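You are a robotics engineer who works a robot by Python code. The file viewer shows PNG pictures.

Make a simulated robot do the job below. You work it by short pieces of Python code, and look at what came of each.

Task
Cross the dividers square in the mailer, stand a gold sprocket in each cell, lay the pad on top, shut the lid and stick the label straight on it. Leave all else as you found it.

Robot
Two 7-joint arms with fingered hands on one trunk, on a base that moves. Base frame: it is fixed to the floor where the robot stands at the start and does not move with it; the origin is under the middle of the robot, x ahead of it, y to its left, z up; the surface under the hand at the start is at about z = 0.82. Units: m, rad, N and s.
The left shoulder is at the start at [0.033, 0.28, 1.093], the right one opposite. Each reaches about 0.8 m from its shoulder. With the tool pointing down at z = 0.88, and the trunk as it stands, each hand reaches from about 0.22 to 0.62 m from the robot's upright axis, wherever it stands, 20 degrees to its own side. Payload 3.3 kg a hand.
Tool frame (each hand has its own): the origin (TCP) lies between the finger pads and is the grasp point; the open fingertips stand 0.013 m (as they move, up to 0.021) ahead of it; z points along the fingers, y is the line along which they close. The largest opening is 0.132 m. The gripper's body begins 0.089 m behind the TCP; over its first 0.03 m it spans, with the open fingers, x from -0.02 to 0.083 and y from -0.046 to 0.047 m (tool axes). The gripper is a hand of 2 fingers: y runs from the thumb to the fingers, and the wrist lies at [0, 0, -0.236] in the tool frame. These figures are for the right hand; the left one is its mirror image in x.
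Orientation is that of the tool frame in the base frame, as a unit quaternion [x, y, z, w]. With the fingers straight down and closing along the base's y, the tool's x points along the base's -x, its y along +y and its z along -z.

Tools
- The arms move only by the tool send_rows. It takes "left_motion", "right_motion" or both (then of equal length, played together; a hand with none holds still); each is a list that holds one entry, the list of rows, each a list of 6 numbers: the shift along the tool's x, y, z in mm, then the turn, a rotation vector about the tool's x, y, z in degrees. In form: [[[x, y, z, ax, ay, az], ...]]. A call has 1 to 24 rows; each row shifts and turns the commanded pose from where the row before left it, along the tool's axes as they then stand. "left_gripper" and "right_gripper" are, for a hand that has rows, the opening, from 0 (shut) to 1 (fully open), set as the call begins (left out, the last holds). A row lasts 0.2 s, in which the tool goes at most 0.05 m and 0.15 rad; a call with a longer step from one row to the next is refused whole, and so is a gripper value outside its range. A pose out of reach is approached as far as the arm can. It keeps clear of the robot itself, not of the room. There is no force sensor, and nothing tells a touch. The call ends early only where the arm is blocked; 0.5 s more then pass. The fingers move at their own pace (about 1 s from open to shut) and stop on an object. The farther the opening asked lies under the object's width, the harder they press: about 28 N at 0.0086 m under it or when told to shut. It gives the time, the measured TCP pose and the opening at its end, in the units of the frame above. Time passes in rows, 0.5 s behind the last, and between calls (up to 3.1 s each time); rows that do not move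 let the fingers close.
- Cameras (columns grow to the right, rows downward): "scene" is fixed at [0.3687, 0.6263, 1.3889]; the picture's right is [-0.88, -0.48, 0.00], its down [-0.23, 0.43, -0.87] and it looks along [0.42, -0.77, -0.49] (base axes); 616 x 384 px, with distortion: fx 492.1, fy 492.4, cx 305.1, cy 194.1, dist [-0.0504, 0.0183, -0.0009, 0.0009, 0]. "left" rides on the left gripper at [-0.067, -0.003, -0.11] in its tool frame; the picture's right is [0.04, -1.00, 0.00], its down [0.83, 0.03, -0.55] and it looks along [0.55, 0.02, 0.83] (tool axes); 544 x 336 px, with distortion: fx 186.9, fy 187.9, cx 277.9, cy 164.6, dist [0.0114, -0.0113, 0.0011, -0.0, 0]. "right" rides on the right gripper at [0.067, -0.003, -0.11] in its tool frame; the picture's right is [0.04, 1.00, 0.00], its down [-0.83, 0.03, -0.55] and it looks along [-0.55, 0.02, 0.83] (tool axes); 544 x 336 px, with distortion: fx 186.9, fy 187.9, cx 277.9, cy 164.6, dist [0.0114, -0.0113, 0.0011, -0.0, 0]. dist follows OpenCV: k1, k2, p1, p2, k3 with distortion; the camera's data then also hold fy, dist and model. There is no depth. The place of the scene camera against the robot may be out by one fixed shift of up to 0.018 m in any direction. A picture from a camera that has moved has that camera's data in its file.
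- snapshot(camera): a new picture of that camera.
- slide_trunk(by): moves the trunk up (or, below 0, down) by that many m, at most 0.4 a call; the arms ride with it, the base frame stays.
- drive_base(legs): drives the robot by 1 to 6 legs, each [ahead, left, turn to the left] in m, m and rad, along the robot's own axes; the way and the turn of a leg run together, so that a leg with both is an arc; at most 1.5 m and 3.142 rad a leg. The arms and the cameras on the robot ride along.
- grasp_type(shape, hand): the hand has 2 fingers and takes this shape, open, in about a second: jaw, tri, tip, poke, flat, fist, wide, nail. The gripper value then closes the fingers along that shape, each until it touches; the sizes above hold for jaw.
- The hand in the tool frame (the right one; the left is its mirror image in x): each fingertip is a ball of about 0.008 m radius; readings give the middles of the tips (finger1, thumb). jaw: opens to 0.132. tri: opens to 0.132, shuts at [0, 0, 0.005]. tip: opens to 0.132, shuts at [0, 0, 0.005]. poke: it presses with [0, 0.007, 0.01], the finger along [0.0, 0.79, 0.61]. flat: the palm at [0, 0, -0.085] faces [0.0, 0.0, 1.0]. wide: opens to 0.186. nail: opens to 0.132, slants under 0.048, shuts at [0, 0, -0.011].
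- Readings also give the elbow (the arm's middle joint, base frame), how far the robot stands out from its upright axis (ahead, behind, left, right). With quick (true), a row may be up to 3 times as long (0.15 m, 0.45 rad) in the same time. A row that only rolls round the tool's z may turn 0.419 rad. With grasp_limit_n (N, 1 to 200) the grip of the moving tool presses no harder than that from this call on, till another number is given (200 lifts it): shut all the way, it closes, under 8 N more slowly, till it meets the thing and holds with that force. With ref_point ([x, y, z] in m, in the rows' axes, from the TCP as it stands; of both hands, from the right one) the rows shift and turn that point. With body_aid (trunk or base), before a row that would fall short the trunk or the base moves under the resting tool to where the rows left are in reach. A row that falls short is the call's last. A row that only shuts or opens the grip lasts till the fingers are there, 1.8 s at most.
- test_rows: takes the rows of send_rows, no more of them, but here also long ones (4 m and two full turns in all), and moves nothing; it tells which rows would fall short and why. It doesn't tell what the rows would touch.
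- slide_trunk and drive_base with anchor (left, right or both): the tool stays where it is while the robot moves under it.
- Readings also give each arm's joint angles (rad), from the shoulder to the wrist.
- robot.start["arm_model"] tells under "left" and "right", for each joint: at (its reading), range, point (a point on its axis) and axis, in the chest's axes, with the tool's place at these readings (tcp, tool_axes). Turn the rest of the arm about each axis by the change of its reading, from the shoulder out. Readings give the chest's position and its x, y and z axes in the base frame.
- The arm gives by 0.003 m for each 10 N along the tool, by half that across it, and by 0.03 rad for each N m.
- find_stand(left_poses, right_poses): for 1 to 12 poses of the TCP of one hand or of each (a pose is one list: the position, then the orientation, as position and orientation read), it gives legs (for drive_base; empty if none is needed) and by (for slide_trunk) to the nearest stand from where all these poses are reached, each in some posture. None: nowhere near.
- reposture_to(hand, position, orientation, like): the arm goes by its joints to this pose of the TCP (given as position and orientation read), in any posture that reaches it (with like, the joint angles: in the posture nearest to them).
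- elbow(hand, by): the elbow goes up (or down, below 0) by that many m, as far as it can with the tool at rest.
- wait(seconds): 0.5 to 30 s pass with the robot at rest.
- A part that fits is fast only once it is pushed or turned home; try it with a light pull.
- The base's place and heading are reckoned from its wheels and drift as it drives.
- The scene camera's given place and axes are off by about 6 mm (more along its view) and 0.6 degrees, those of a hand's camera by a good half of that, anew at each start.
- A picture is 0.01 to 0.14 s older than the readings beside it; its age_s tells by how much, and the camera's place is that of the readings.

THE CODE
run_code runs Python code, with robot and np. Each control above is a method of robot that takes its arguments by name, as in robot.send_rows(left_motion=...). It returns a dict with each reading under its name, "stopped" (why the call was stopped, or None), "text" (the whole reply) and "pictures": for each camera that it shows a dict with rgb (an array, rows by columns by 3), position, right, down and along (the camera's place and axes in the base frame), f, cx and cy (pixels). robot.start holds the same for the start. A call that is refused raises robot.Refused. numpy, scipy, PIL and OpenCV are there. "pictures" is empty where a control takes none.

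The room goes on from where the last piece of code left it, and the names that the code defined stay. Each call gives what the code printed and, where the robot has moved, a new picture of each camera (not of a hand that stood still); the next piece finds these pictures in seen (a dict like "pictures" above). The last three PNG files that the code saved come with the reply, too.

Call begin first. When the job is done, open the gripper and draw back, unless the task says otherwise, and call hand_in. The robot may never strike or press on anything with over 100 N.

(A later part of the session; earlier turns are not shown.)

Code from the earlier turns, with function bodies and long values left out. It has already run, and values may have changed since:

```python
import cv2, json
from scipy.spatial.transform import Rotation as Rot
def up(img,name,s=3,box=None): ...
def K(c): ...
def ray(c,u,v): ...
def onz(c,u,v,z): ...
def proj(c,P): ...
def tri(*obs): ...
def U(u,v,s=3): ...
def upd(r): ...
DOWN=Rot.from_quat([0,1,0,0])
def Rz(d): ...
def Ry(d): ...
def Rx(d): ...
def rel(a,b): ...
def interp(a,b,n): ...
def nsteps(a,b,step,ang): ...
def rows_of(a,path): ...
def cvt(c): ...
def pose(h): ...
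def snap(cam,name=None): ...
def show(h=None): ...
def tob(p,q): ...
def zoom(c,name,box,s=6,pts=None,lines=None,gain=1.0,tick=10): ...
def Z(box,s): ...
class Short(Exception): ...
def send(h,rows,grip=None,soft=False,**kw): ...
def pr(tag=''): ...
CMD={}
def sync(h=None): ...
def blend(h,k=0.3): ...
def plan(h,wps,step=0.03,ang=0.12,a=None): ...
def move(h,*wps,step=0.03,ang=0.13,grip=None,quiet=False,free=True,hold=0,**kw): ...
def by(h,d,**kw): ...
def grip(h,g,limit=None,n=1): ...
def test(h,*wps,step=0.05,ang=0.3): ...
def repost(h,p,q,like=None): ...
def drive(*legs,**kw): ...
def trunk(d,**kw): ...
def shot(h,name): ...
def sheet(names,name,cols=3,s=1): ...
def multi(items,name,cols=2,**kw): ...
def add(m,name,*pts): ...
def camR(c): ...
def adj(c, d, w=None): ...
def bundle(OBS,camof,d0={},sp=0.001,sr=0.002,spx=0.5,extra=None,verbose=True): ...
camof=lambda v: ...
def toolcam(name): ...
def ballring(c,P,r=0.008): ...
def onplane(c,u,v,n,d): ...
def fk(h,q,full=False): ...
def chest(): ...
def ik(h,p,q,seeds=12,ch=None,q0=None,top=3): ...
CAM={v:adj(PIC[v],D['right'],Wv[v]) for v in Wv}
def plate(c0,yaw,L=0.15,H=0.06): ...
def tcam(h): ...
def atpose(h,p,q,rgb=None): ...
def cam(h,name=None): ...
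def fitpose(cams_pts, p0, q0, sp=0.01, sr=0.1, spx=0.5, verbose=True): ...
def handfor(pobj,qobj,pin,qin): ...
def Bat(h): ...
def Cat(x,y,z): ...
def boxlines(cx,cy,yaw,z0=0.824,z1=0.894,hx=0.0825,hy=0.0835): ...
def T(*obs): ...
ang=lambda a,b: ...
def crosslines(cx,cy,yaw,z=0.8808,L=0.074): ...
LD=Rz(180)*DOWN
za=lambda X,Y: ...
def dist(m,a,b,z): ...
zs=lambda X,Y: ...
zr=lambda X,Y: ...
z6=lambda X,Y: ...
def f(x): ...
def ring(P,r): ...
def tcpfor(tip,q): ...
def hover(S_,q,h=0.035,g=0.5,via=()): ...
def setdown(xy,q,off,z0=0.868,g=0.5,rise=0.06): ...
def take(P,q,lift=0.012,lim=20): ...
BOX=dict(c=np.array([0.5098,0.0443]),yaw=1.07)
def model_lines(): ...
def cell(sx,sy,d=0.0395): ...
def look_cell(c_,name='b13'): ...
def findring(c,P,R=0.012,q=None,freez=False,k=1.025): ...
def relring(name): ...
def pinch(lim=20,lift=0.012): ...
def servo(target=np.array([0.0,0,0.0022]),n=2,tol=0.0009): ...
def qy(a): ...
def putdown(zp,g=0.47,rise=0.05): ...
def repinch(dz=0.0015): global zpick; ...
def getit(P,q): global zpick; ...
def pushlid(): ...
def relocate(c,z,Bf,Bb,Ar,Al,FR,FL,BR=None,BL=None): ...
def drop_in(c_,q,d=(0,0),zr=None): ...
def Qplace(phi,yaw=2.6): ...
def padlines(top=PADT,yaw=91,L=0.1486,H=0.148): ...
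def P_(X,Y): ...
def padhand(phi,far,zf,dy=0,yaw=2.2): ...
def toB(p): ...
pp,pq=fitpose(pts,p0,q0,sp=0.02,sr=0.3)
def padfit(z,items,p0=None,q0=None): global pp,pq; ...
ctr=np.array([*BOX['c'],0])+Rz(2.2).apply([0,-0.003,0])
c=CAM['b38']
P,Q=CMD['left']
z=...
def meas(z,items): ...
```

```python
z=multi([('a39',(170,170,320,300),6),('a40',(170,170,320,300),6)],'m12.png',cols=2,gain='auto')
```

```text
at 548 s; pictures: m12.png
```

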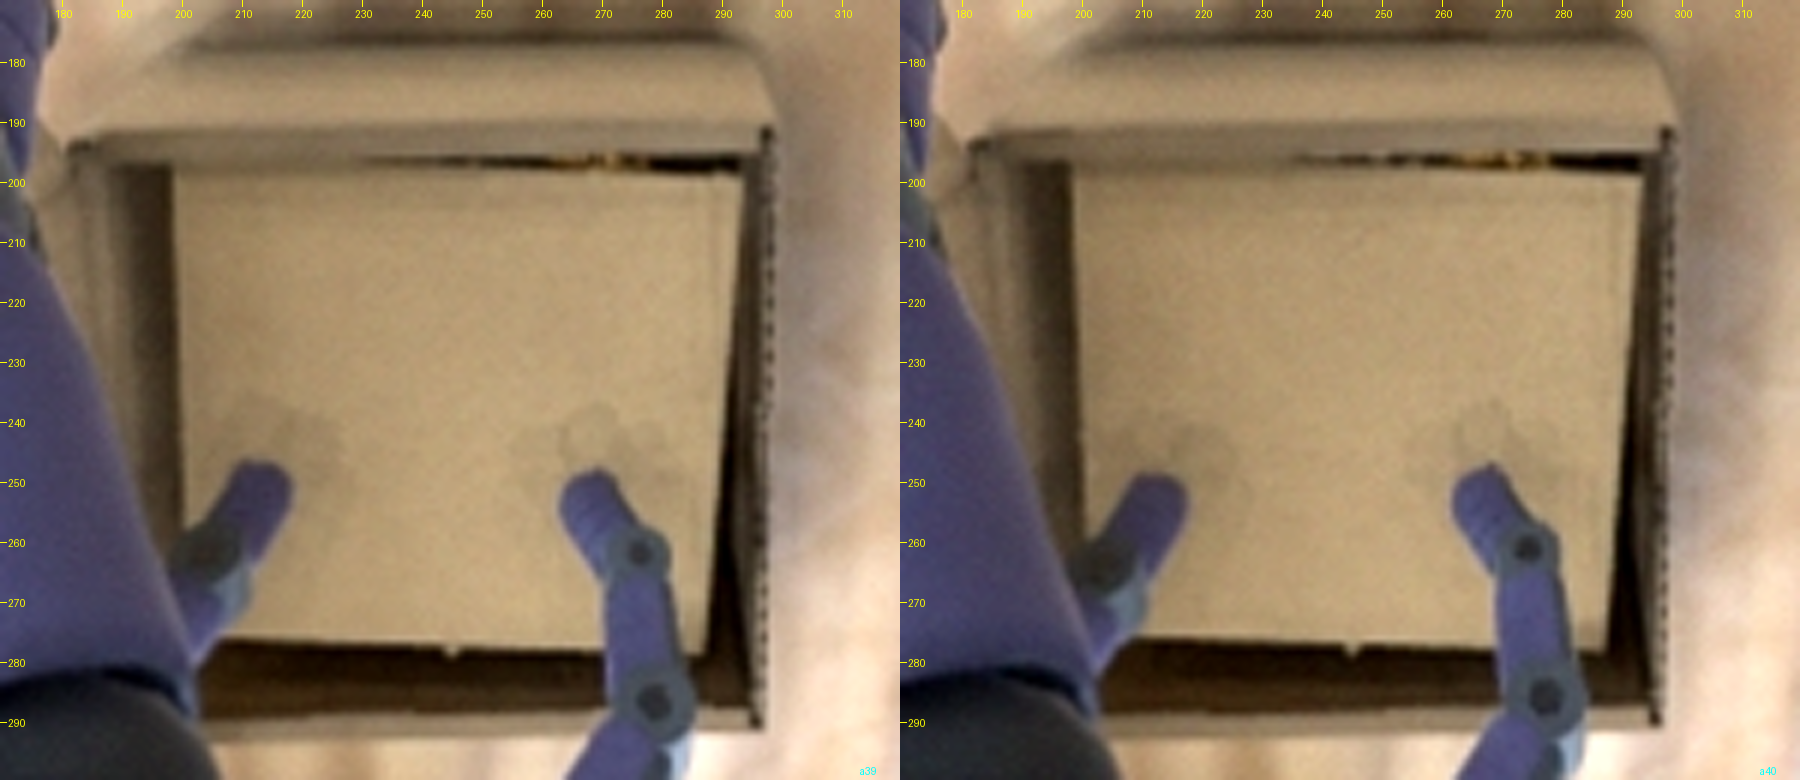

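```python
qL2=Rz(-1.2)*Ry(0.7)*Rx(-14)*Rz(-90)*LD
p0=ctr+[0.0,0.003,0]
r=move('left',(p0+[0,0,0.91],qL2),grip=0.68); print(r['left_fingertips'])
move('left',(p0+[0,0,0.897],qL2),step=0.005)
r=move('left',(p0+[0,0,0.8922],qL2),step=0.002); print(r['left_fingertips'])
cam('left','b42'); cam('right','a41')
P,Q=CMD['left']
move('left',(P+[0.003,0.004,0],Rz(3.6)*Q),step=0.001,ang=0.012,free=False)
cam('left','b43'); cam('right','a42')
z=multi([('b42',(100,0,460,240),2.5),('b43',(100,0,460,240),2.5),('a41',(170,170,320,300),6),('a42',(170,170,320,300),6)],'m13.png',cols=2,gain='auto')
```

```text
left at [0.5162 0.0422 0.9082] err mm [ 0.5  1.  -1.8] deg [ 0.  -0.4  0. ] open 0.0859 t 548.6
[[0.0001, 0.0521, 0.0063], [0.0008, -0.0531, 0.0048]]
left at [0.5146 0.0408 0.8942] err mm [-1.  -0.4 -2.8] deg [0.3 0.1 0.1] open 0.0879 t 549.4
left at [0.5176 0.0403 0.8939] err mm [ 2.  -0.9  1.7] deg [ 0.2 -0.1  0.1] open 0.0881 t 550.3
[[0.0007, 0.0531, 0.0047], [0.0001, -0.0528, 0.0048]]
left at [0.5198 0.0437 0.8943] err mm [ 0.6 -1.3  1.6] deg [-0.1 -0.3 -0.4] open 0.0903 t 551.8
at 552 s; pictures: scene, left, m13.png
```

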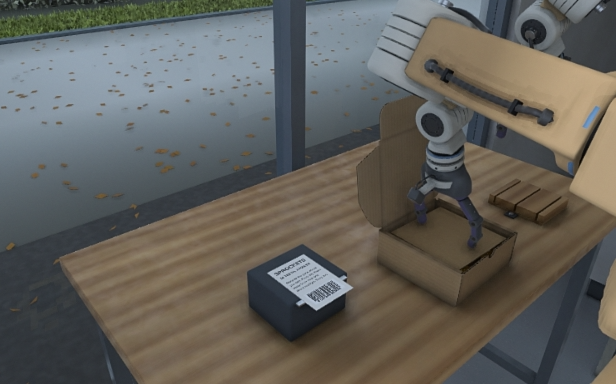

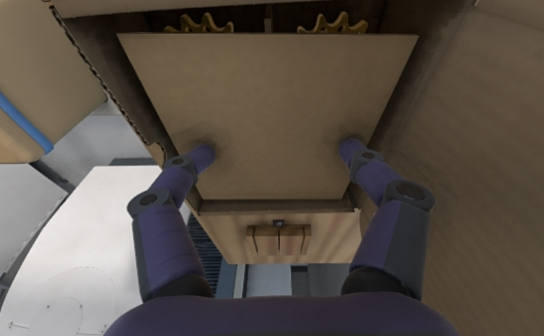

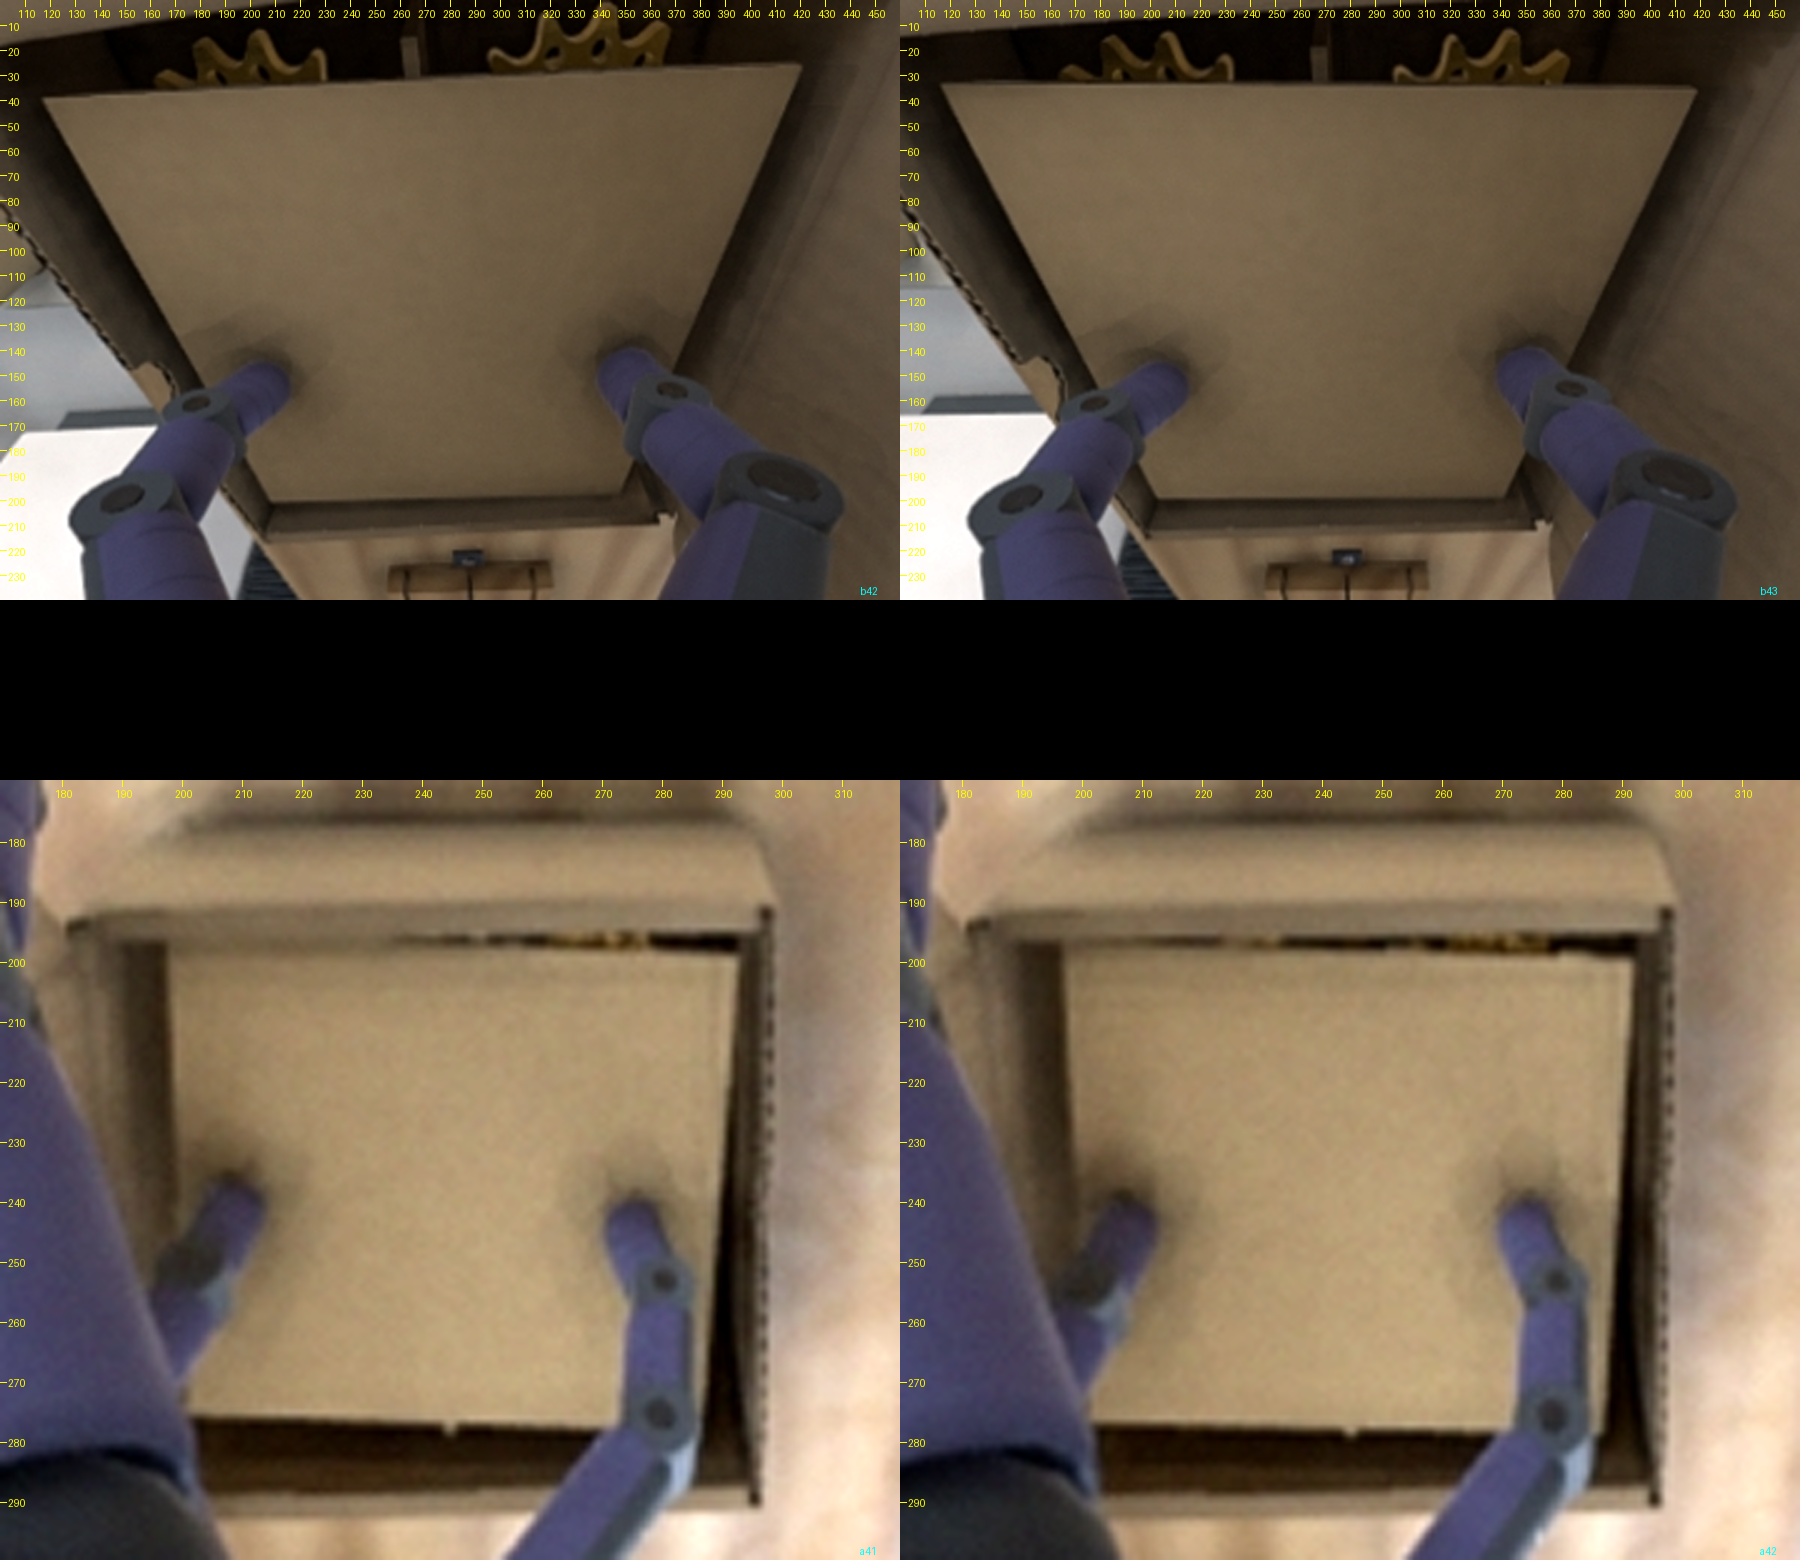

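```python
by('left',[0,0,0.012],step=0.006,quiet=True)
qL3=Rz(2.2)*Ry(-4)*Rx(-16)*Rz(-90)*LD   # near finger lower
tipn=np.array([0,0.053,0.0048])
def B2W(x,y,z_): return np.array([*BOX['c'],z_])+Rz(BOX['yaw']).apply([x,y,0])
def hn(x,y,z_,q=qL3,tip=tipn): return (B2W(x,y,z_)-q.apply(tip),q)
zc=0.8941-0.0046   # tip centre height at touch
print(hn(-0.055,0,zc)[0], (qL3.apply([0,-0.053,0.0048])-qL3.apply(tipn)))
if test('left',hn(-0.055,0.002,zc+0.01),hn(-0.055,0.002,zc-0.0015),hn(-0.055,-0.016,zc-0.0015)):
    move('left',hn(-0.055,0.002,zc+0.008))
    move('left',hn(-0.055,0.002,zc-0.0015),step=0.003)
    move('left',hn(-0.055,-0.013,zc-0.0015),step=0.002,free=False)
    cam('left','b44'); cam('right','a43')
    z=multi([('b44',(100,0,460,240),2.5),('a43',(170,170,320,300),6)],'m14.png',cols=2,gain='auto')
```

```text
[0.513  0.0424 0.8978] [0.1057 0.0041 0.0074]
every row is in reach
left at [0.513  0.0459 0.9061] err mm [0.  1.5 0.3] deg [-0.1 -0.3  0.2] open 0.0895 t 553.2
left at [0.5119 0.0443 0.899 ] err mm [-1.  -0.1  2.7] deg [-0.2  0.1  0.1] open 0.0891 t 554.3
left at [0.5142 0.0296 0.8978] err mm [0.7 0.2 1.5] deg [-0.   0.6 -0.4] open 0.0915 t 556.3
at 556 s; pictures: scene, left, m14.png
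```

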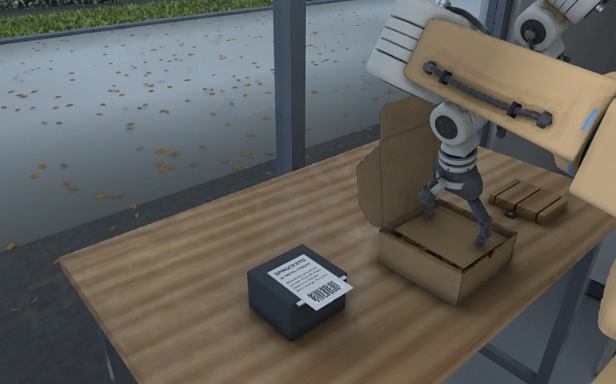

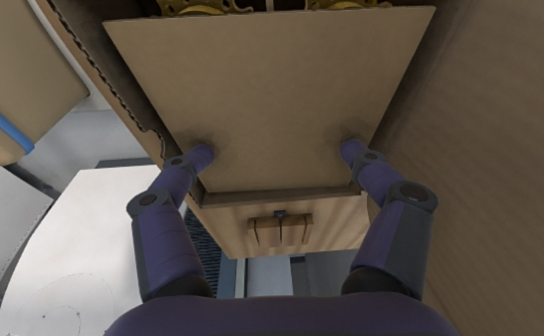

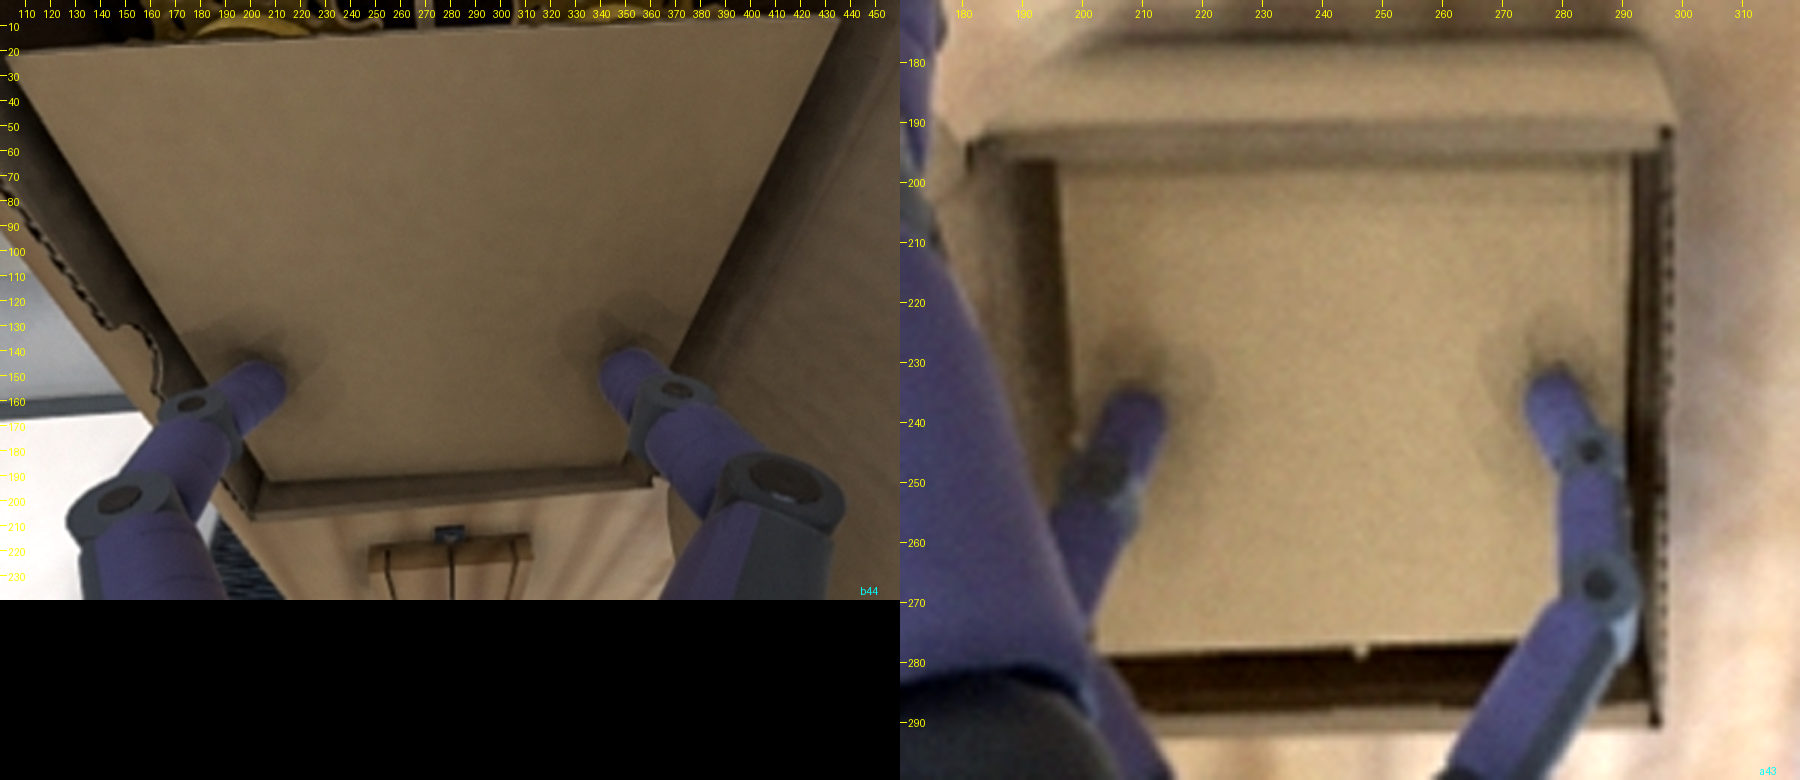

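```python
by('left',[0,0,0.01],step=0.005,quiet=True)
qv=Rz(2.2)*Rx(-14)*Rz(-90)*LD
move('left',(B2W(0,0.0,0.94),qv))
cam('left','b45'); cam('right','a44')
z=multi([('b45',(120,0,440,210),3.5),('a44',(170,170,320,300),5.6)],'m15.png',cols=2,gain='auto')
```

```text
left at [0.5159 0.0424 0.9402] err mm [0.4 1.2 0.2] deg [ 0.  -0.1 -0.3] open 0.0881 t 558.1
at 558 s; pictures: scene, left
```

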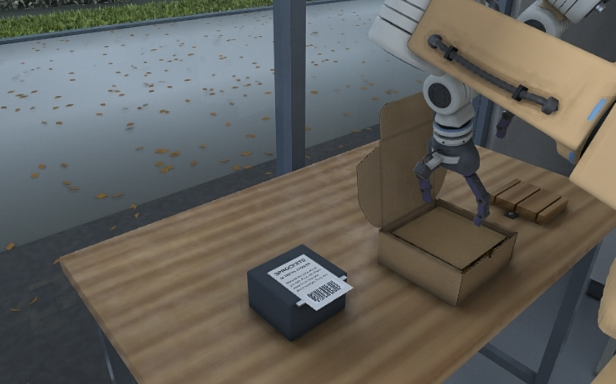

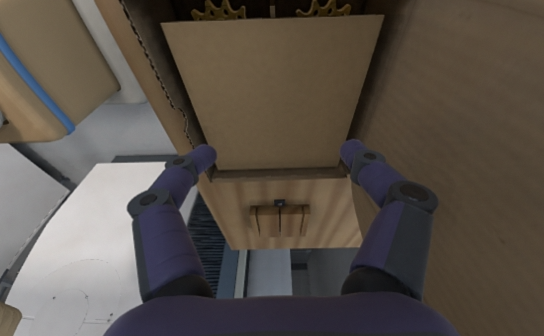

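```python
z=multi([('b45',(120,0,420,210),3),('a44',(170,170,320,300),5.6)],'m16.png',cols=2,gain='auto')
```

```text
at 558 s; pictures: m16.png
```

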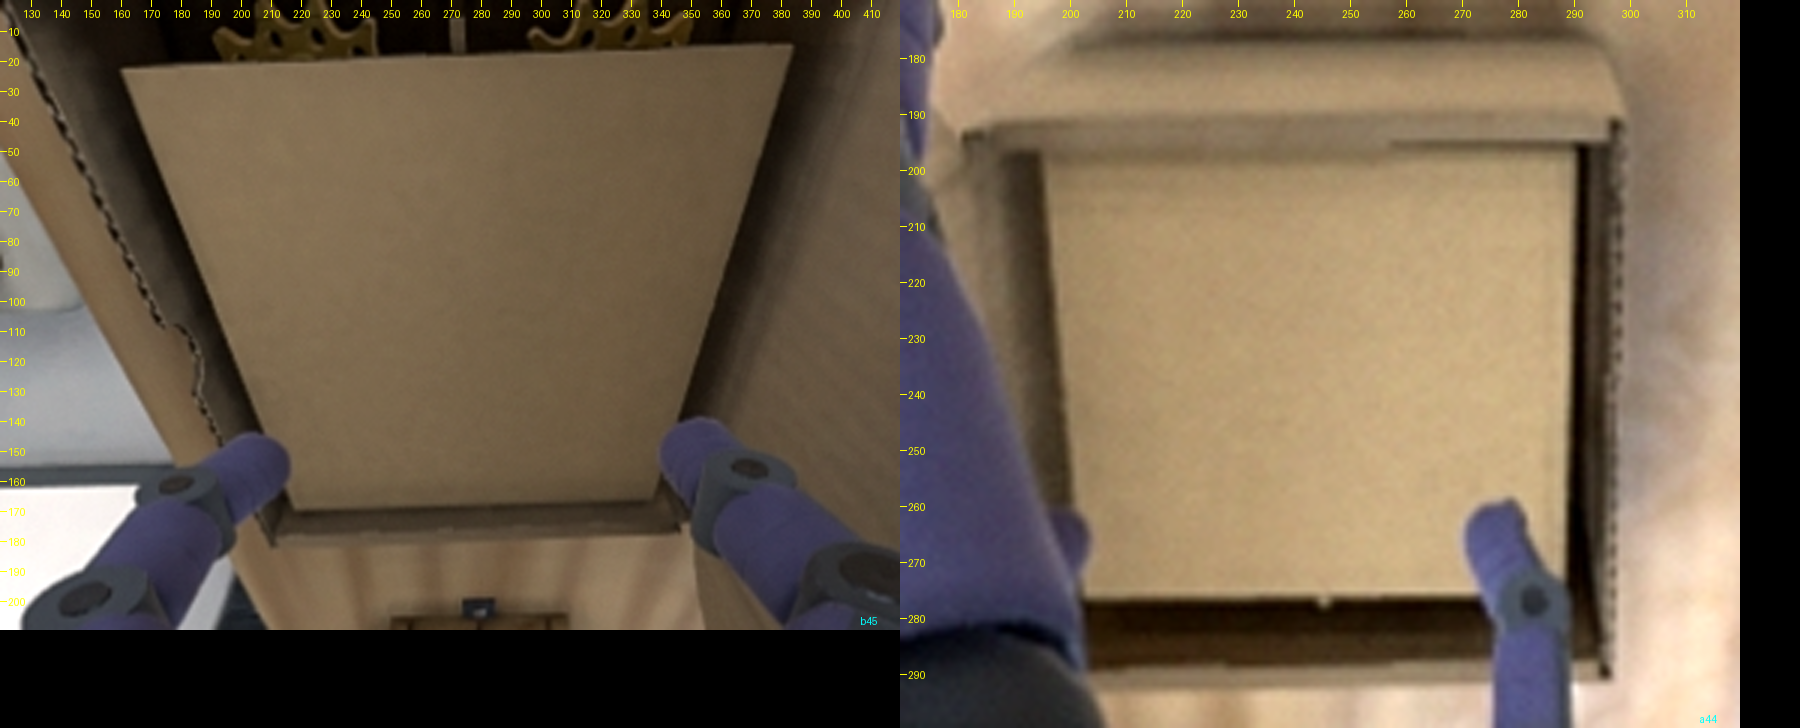

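```python
o=meas(z,[('pFL',(121,69),.880),('pBL',(794,44),.880),('pBR',(652,499),.880),('pFR',(295,509),.880),('FRo',(270,547),.889),('BRo',(682,533),.889),('Al',(457,10),.877)])
o=meas(z,[('pBL',(1083,601),.880),('pL',(1470,595),.880),('pFR',(1577,146),.880),('FRo',(1620,120),.889),('FLo',(1611,679),.889),('BRo',(1000,128),.889),('Lo',(1100,688),.889),('Ri',(1580,142),.889),('Al',(1324,606),.877)])
```

```text
b45 pFL [-73.7  69.3 880. ]
b45 pBL [ 74.2  68.5 880. ]
b45 pBR [ 72.9 -79.6 880. ]
b45 pFR [-74.9 -78.6 880. ]
b45 FRo [-87.3 -92.  889. ]
b45 BRo [ 85.7 -91.3 889. ]
b45 Al [  1.   76.1 877. ]
a44 pBL [ 74.4  71.1 880. ]
a44 pL [-45.2  70.3 880. ]
a44 pFR [-75.5 -78.3 880. ]
a44 FRo [-86.1 -89.6 889. ]
a44 FLo [-88.8  92.9 889. ]
a44 BRo [ 78.9 -87.7 889. ]
a44 Lo [ 68.   94.2 889. ]
a44 Ri [-75.5 -83.3 889. ]
a44 Al [  0.8  76.8 877. ]
at 558 s; pictures: none, as the robot has not moved
```

```python
qv=Rz(2.2)*Ry(0.6)*Rx(-14)*Rz(-90)*LD
move('left',(B2W(-0.001,-0.001,0.900),qv))
move('left',(B2W(-0.001,-0.001,0.8925),qv),step=0.003)
move('left',(B2W(0.003,0.0055,0.8925),Rz(0.8)*qv),step=0.0015,free=False)
by('left',[0,0,0.01],step=0.005,quiet=True)
move('left',(B2W(0,0.0,0.94),Rz(2.2)*Rx(-14)*Rz(-90)*LD))
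cam('left','b46'); cam('right','a45')
z=multi([('b46',(120,0,420,210),3),('a45',(170,170,320,300),5.6)],'m17.png',cols=2,gain='auto')
```

```text
left at [0.5147 0.04   0.8992] err mm [ 0.1 -0.1 -0.8] deg [ 0.1  0.  -0.2] open 0.0881 t 558.9
left at [0.5152 0.04   0.8944] err mm [ 0.7 -0.1  1.9] deg [ 0.1 -0.  -0.2] open 0.0881 t 559.8
left at [0.5189 0.0469 0.8955] err mm [0.6 0.1 3. ] deg [-0.  -0.  -0.1] open 0.0735 t 561.5
left at [0.5168 0.0408 0.9402] err mm [ 1.3 -0.4  0.2] deg [0.1 0.  0.2] open 0.0877 t 564.0
at 564 s; pictures: scene, m17.png
```

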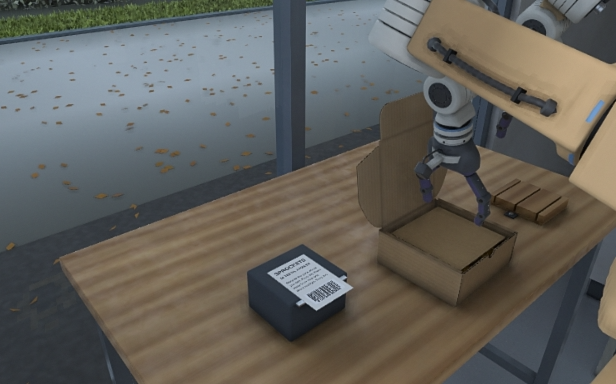

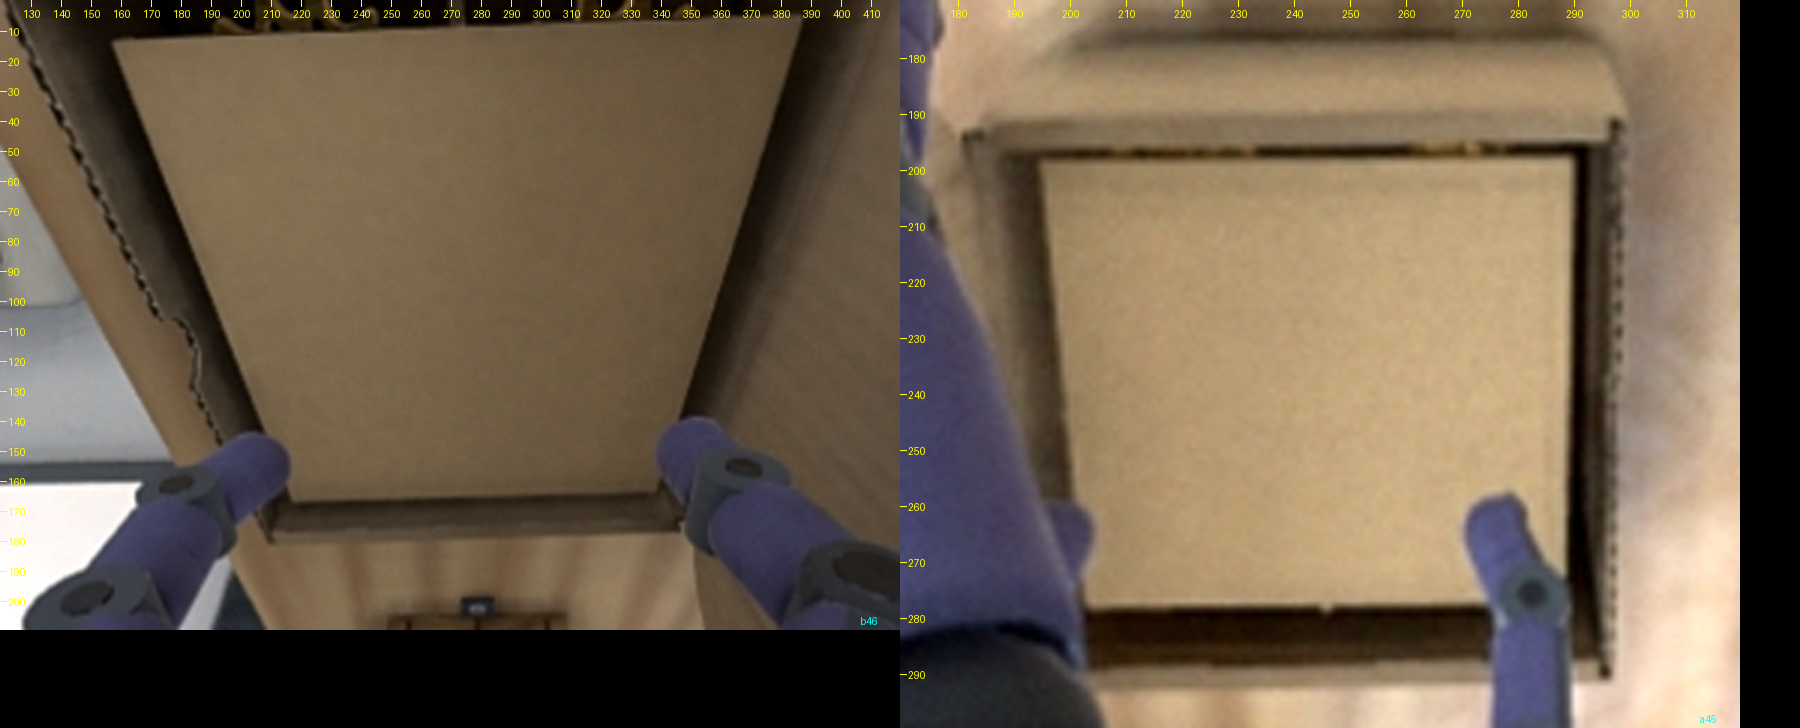

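```python
o=meas(z,[('pFL',(113,42),.880),('pBR',(657,491),.880),('pFR',(294,503),.880),('FRo',(268,544),.889),('BRo',(682,531),.889)])
wl=[(B2W(-0.02,0.03,1.02),Rz(2.2)*Rx(-10)*Rz(-90)*LD),(np.array([0.47,0.22,1.08]),Rz(-35)*Ry(-20)*LD)]
if test('left',*wl): move('left',*wl,grip=1)
wr=[(np.array([0.47,-0.12,1.08]),Rz(35)*Ry(-20)*DOWN)]
if test('right',*wr): move('right',*wr,grip=1)
cam('left','b47'); cam('right','a46'); cam('scene','s17')
show('left');show('right')
```

```text
b46 pFL [-73.2  72.8 880. ]
b46 pBR [ 74.7 -75.1 880. ]
b46 pFR [-73.6 -76.3 880. ]
b46 FRo [-86.7 -91.4 889. ]
b46 BRo [ 86.1 -90.1 889. ]
every row is in reach
left at [0.4681 0.2219 1.079 ] err mm [-1.9  1.9 -1. ] deg [-0.2  0.3  0.3] open 0.132 t 566.8
every row is in reach
right at [ 0.4692 -0.1182  1.0784] err mm [-0.8  1.8 -1.6] deg [ 0.1  0.1 -0.2] open 0.1317 t 569.2
left p [0.4682 0.2217 1.08  ] z [ 0.278 -0.199 -0.94 ] y [-0.573 -0.82   0.004] open 0.132 q [ 2.2   0.66 -1.68  2.3  -1.26  0.23  1.11] elb [0.34 0.48 1.37]
 chest [0.12   0.0462 1.2319] base [0.1213, 0.0001, -0.383] trunk [-0.514, 0.247]
right p [ 0.4692 -0.1182  1.0784] z [ 0.279  0.197 -0.94 ] y [-0.57   0.821  0.003] open 0.1317 q [ 2.37  0.57 -1.93  2.28 -1.04  0.23  1.13] elb [ 0.32 -0.37  1.41]
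 chest [0.12   0.0462 1.2319] base [0.1213, 0.0001, -0.383] trunk [-0.514, 0.247]
at 569 s; pictures: scene, right, left
```

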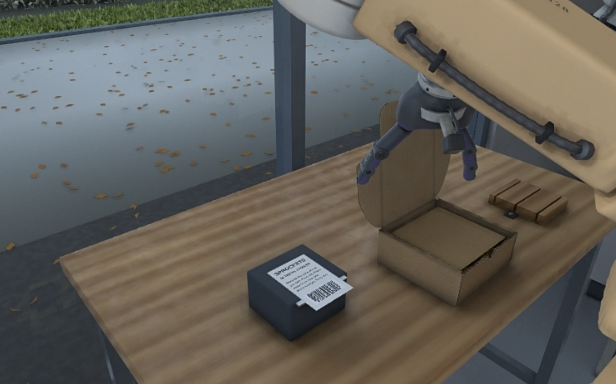

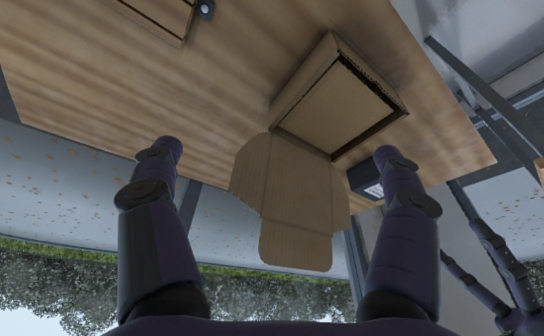

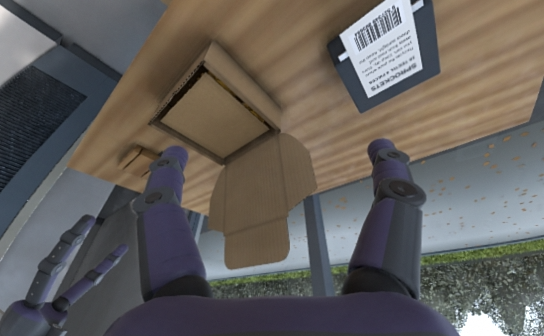

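```python
z=multi([('b47',(190,110,330,280),6),('a46',(220,110,360,280),6)],'m18.png',cols=2,gain='auto')
```

```text
at 569 s; pictures: m18.png
```

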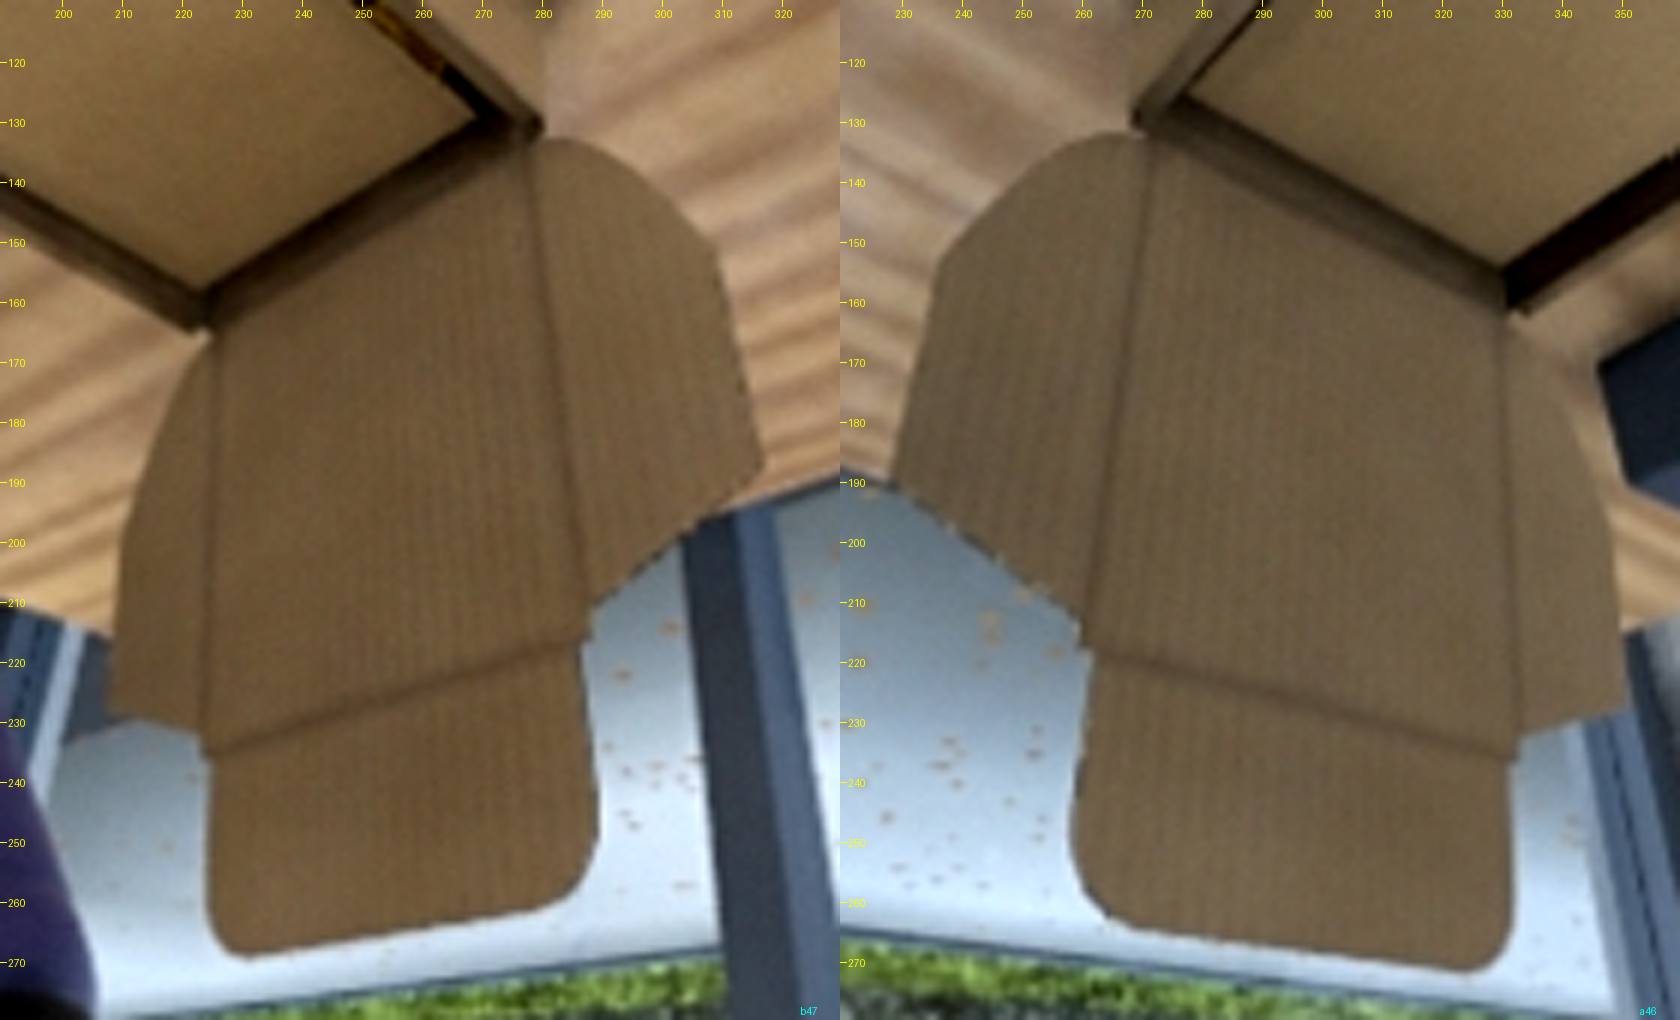

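```python
LP={}
for nm,a,b in [('Lout',(765,470),(1627,712)),('Rout',(108,712),(892,482)),('Lin',(592,608),(1522,738)),('Rin',(199,735),(1080,622)),('Lnotch',(583,645),(1510,762)),('Rnotch',(211,760),(1092,655)),('Lh',(527,146),(1503,318)),('Rh',(214,338),(1150,138)),('BLo',(545,125),(1528,316)),('BRo',(192,333),(1131,122))]:
    p=T(z(*a),z(*b)); p=p[0] if isinstance(p,tuple) else p
    LP[nm]=p; print(nm,(toB(p)*1000).round(1))
```

```text
Lout [ 106.9  140.9 1027.6]
Rout [ 108.6 -135.1 1027. ]
Lin [ 109.4   84.9 1046.7]
Rin [ 110.5  -79.  1047. ]
Lnotch [ 111.6   79.9 1054.7]
Rnotch [ 112.7  -73.8 1054.7]
Lh [ 85.9  83.8 893.8]
Rh [ 87.2 -80.1 894.3]
BLo [ 82.3  93.6 891.9]
BRo [ 83.8 -88.4 892.2]
at 569 s; pictures: none, as the robot has not moved
```

```python
H0=(LP['Lh']+LP['Rh'])/2; ey=(LP['Lh']-LP['Rh']+LP['Lnotch']-LP['Rnotch']); ey/=np.linalg.norm(ey)
eu=(LP['Lnotch']+LP['Rnotch'])/2-H0; eu-=ey*(eu@ey); eu/=np.linalg.norm(eu); en=np.cross(ey,eu)
print(ey,eu,en)
def ray(c,u,v):
    a=onz(c,u,v,0.0); o=c['position']; d=a-o; d/=np.linalg.norm(d)
    if d@c['along']<0: d=-d
    return o,d
def onplane(c,u,v,p,n):
    o,d=ray(c,u,v); return o+d*((p-o)@n)/(d@n)
for XY in [(527,146),(560,137),(600,147),(640,172),(680,210),(716,255),(740,360),(765,470),(592,608),(592,640),(583,645),(598,820),(585,875),(545,908),(400,932),(250,958),(207,905),(550,330),(580,560),(400,700),(400,215),(400,180),
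           (1150,138),(1110,132),(1060,150),(1000,198),(940,262),(892,482),(1080,622),(1135,300),(1098,560),(1505,450),(1515,680),(1300,705),(1300,955)]:
    t=z(*XY); p=onplane(CAM[t[0]],*t[1:],H0,en)-H0; print(XY,'y %.1f u %.1f'%(p@ey*1000,p@eu*1000))
```

```text
[-0.0458  0.999  -0.0016] [0.157  0.0088 0.9876] [ 0.9865  0.0449 -0.1572]
Traceback (most recent call last):
  File "code118", line 6, in ray
    a=onz(c,u,v,0.0); o=c['position']; d=a-o; d/=np.linalg.norm(d)
  File "code2", line 8, in onz
    o,d=ray(c,u,v); return o+d*(z-o[2])/d[2]
        ~~~^^^^^^^
  File "code118", line 6, in ray
    a=onz(c,u,v,0.0); o=c['position']; d=a-o; d/=np.linalg.norm(d)
  File "code2", line 8, in onz
    o,d=ray(c,u,v); return o+d*(z-o[2])/d[2]
        ~~~^^^^^^^
RecursionError: maximum recursion depth exceeded
at 569 s; pictures: none, as the robot has not moved
```

```python
import linecache
def ray(c,u,v):
    p=cv2.undistortPoints(np.array([[[u,v]]],float),K(c),np.array(c['dist'],float))[0,0]
    d=p[0]*np.array(c['right'])+p[1]*np.array(c['down'])+np.array(c['along'])
    return np.array(c['position'],float),d/np.linalg.norm(d)
def onplane(c,u,v,p,n):
    o,d=ray(c,u,v); return o+d*((p-o)@n)/(d@n)
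for XY in [(527,146),(560,137),(600,147),(640,172),(680,210),(716,255),(740,360),(765,470),(592,608),(592,640),(583,645),(598,820),(585,875),(545,908),(400,932),(250,958),(207,905),(550,330),(580,560),(400,700),(400,215),(400,180),
           (1150,138),(1110,132),(1060,150),(1000,198),(940,262),(892,482),(1080,622),(1135,300),(1098,560),(1505,450),(1515,680),(1300,705),(1300,955)]:
    t=z(*XY); p=onplane(CAM[t[0]],*t[1:],H0,en)-H0; print(XY,'y %.1f u %.1f'%(p@ey*1000,p@eu*1000))
print(H0)
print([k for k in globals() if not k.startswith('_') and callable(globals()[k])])
```

```text
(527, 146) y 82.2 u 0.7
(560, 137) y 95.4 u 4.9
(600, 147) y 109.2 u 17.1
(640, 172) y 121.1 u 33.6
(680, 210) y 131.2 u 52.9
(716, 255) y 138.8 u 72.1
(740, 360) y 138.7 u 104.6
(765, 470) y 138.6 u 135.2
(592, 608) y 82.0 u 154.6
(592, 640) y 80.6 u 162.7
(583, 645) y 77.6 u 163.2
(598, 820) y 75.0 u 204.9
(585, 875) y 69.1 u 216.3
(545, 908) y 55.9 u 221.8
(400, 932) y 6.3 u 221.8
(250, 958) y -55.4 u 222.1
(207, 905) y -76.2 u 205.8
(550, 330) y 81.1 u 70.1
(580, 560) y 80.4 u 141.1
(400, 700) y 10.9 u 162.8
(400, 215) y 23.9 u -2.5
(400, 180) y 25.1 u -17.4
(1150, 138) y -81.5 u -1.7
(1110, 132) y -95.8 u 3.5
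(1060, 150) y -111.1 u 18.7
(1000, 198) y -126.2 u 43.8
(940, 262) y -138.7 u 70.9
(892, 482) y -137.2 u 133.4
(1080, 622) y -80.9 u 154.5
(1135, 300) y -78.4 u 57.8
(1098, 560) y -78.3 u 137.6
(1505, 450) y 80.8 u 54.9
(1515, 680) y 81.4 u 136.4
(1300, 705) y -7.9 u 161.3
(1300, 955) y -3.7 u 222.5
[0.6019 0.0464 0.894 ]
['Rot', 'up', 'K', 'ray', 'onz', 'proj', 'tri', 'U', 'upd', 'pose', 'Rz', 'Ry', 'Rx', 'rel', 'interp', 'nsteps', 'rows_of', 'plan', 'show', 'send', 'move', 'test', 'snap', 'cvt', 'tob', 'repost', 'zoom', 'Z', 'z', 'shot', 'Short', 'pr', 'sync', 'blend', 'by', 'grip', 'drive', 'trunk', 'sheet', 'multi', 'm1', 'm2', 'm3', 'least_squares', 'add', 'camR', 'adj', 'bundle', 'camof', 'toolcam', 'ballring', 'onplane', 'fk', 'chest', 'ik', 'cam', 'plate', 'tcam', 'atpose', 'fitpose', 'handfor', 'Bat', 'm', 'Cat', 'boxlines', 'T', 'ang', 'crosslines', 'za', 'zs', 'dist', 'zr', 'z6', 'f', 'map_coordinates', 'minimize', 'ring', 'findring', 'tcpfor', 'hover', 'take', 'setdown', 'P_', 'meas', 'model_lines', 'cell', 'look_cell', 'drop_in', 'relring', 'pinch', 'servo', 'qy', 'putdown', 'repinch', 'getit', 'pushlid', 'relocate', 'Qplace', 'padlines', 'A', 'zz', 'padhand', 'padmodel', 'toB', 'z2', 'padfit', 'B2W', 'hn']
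at 569 s; pictures: none, as the robot has not moved
```

```python
LID=dict(H=H0.copy(),ey=ey.copy(),eu=eu.copy(),en=en.copy())
WC=0.0805
FL_=[(0,0),(14,5),(28,17),(40,34),(50,53),(57.5,72),(57.5,135),(0,155)]
def wdir(s,psi): a=np.radians(psi); return s*LID['ey']*np.cos(a)-LID['en']*np.sin(a)
def flappt(s,psi,w,u): return LID['H']+s*WC*LID['ey']+u*LID['eu']+w*wdir(s,psi)
def tdir(b): a=np.radians(b); return LID['eu']*np.cos(a)-LID['en']*np.sin(a)
def tuckpt(b,y,l): return LID['H']+0.163*LID['eu']+y*LID['ey']+l*tdir(b)
def lidlines(pl=0,pr=0,b=0):
    L=[[flappt(s,p,w/1e3,u/1e3) for w,u in FL_+[(0,0)]] for s,p in ((1,pl),(-1,pr))]
    L.append([tuckpt(b,y/1e3,l/1e3) for y,l in [(77.5,0),(75,42),(69,53),(56,59),(-56,59),(-69,53),(-75,42),(-77.5,0),(77.5,0)]])
    return L
def flaphand(s,psi,w=0.043,u=0.120,gam=18,back=0):
    g=np.radians(gam); wd=wdir(s,psi); e=LID['eu']
    zt=-(np.cos(g)*e+np.sin(g)*wd); xt=-s*(np.cos(g)*wd-np.sin(g)*e)
    q=Rot.from_matrix(np.stack([xt,np.cross(zt,xt),zt],1))
    return flappt(s,psi,w,u)-zt*(0.005+back),q
wl=[(np.array([0.54,0.22,1.09]),Rz(-70)*LD),flaphand(1,0,back=0.05)]
ok=test('left',*wl,flaphand(1,0),*[flaphand(1,p) for p in (20,40,60,80,100,115)])
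if ok:
    move('left',*wl,grip=0.3)
    show('left')
    cam('left','b48'); cam('right','a47'); cam('scene','s18')
    z=multi([(CAM['b48'],(130,40,430,300),3),(CAM['a47'],(220,110,390,280),4.5)],'m19.png',cols=2,gain='auto',lines=lidlines())
```

```text
left hand would fall short: row 17 (row 17: the arm would meet the robot's body; short by 0.003 m and 0.07 rad; the last pose is in reach with the trunk moved by 0.05 m; with body_aid the robot looks for a place from which the rows are in reach)
at 569 s; pictures: scene
```

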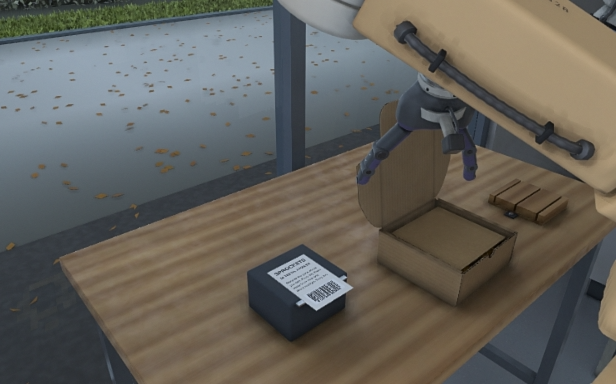

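```python
wr=[(np.array([0.48,-0.19,1.06]),Rz(50)*Ry(-25)*DOWN)]
if test('right',*wr): move('right',*wr)
for gam in (18,10,4):
    wl=[(np.array([0.54,0.22,1.09]),Rz(-70)*LD),flaphand(1,0,back=0.05,gam=gam)]
    ok=test('left',*wl,flaphand(1,0,gam=gam),*[flaphand(1,p,gam=gam) for p in (20,40,60,80,100,118)])
    if ok: break
print(gam)
if ok:
    move('left',*wl,grip=0.3)
    show('left')
    cam('left','b48'); cam('right','a47'); cam('scene','s18')
    z=multi([(CAM['b48'],(130,40,430,300),3),(CAM['a47'],(200,90,390,280),4.2)],'m19.png',cols=2,gain='auto',lines=lidlines())
```

```text
every row is in reach
right at [ 0.4811 -0.1899  1.0592] err mm [ 1.1  0.1 -0.8] deg [-0.   0.2  0.1] open 0.1317 t 570.4
left hand would fall short: row 18 (row 18: the arm would meet the robot's body; short by 0.005 m and 0.122 rad; no clear posture reaches the last pose from here; it does with the base 0.1 m ahead and 0.0 to the left; it does with the tool turned by [-0.157, -0.209, -0.052] rad about the base axes; with body_aid the robot looks for a place from which the rows are in reach)
left hand would fall short: row 5, 17, 18 (row 5: joint 3 at its end (1 is at the shoulder); short by 0.012 m and 0.052 rad; no clear posture reaches the last pose from here; it does with the base 0.1 m ahead and 0.0 to the left; it does with the tool turned by [-0.157, -0.209, -0.017] rad about the base axes; with body_aid the robot looks for a place from which the rows are in reach)
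left hand would fall short: row 5, 6, 7, 16, 17, 18 (row 5: joint 3 at its end (1 is at the shoulder); short by 0.028 m and 0.105 rad; another posture of the arm reaches the last pose; with body_aid the robot looks for a place from which the rows are in reach)
4
at 570 s; pictures: scene, right
```

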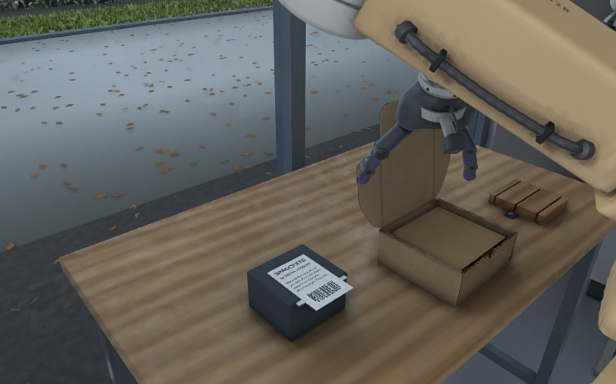

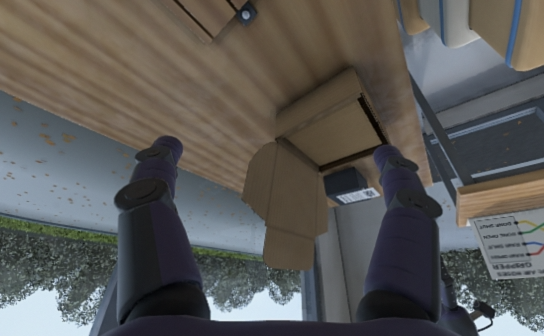

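```python
trunk(0.05)
drive([0.05,0,0])
for gam in (20,28,12):
    wl=[(np.array([0.55,0.23,1.10]),Rz(-70)*LD),flaphand(1,0,back=0.05,gam=gam)]
    ok=test('left',*wl,flaphand(1,0,gam=gam),*[flaphand(1,p,gam=gam) for p in (20,40,60,80,100,118)])
    if ok: break
print(gam,ok)
```

```text
left p [0.4685 0.2175 1.1294] z [ 0.277 -0.195 -0.941] y [-0.573 -0.82   0.001] open 0.132 q [ 2.01  0.65 -1.44  2.28 -1.46  0.21  1.1 ] elb [0.36 0.48 1.39]
right p [ 0.4814 -0.1902  1.1108] z [ 0.27   0.323 -0.907] y [-0.765  0.644  0.001] open 0.1317 q [ 1.76  0.98 -1.27  2.25 -1.45  0.18  0.47] elb [ 0.31 -0.46  1.32]
 chest [0.1202 0.0453 1.2807] base [0.1213, 0.0001, -0.383] trunk [-0.564, 0.197]
left p [0.519  0.2176 1.1305] z [ 0.28  -0.198 -0.939] y [-0.575 -0.818  0.001] open 0.132 q [ 2.01  0.65 -1.44  2.29 -1.46  0.21  1.1 ] elb [0.41 0.48 1.39]
right p [ 0.5297 -0.1902  1.1101] z [ 0.269  0.322 -0.908] y [-0.765  0.644  0.001] open 0.1317 q [ 1.77  0.98 -1.28  2.25 -1.45  0.18  0.47] elb [ 0.36 -0.46  1.33]
 chest [0.1687 0.0443 1.2807] base [0.1716, -0.0174, -0.383] trunk [-0.562, 0.199]
every row is in reach
20 True
at 573 s; pictures: scene, right, left
```

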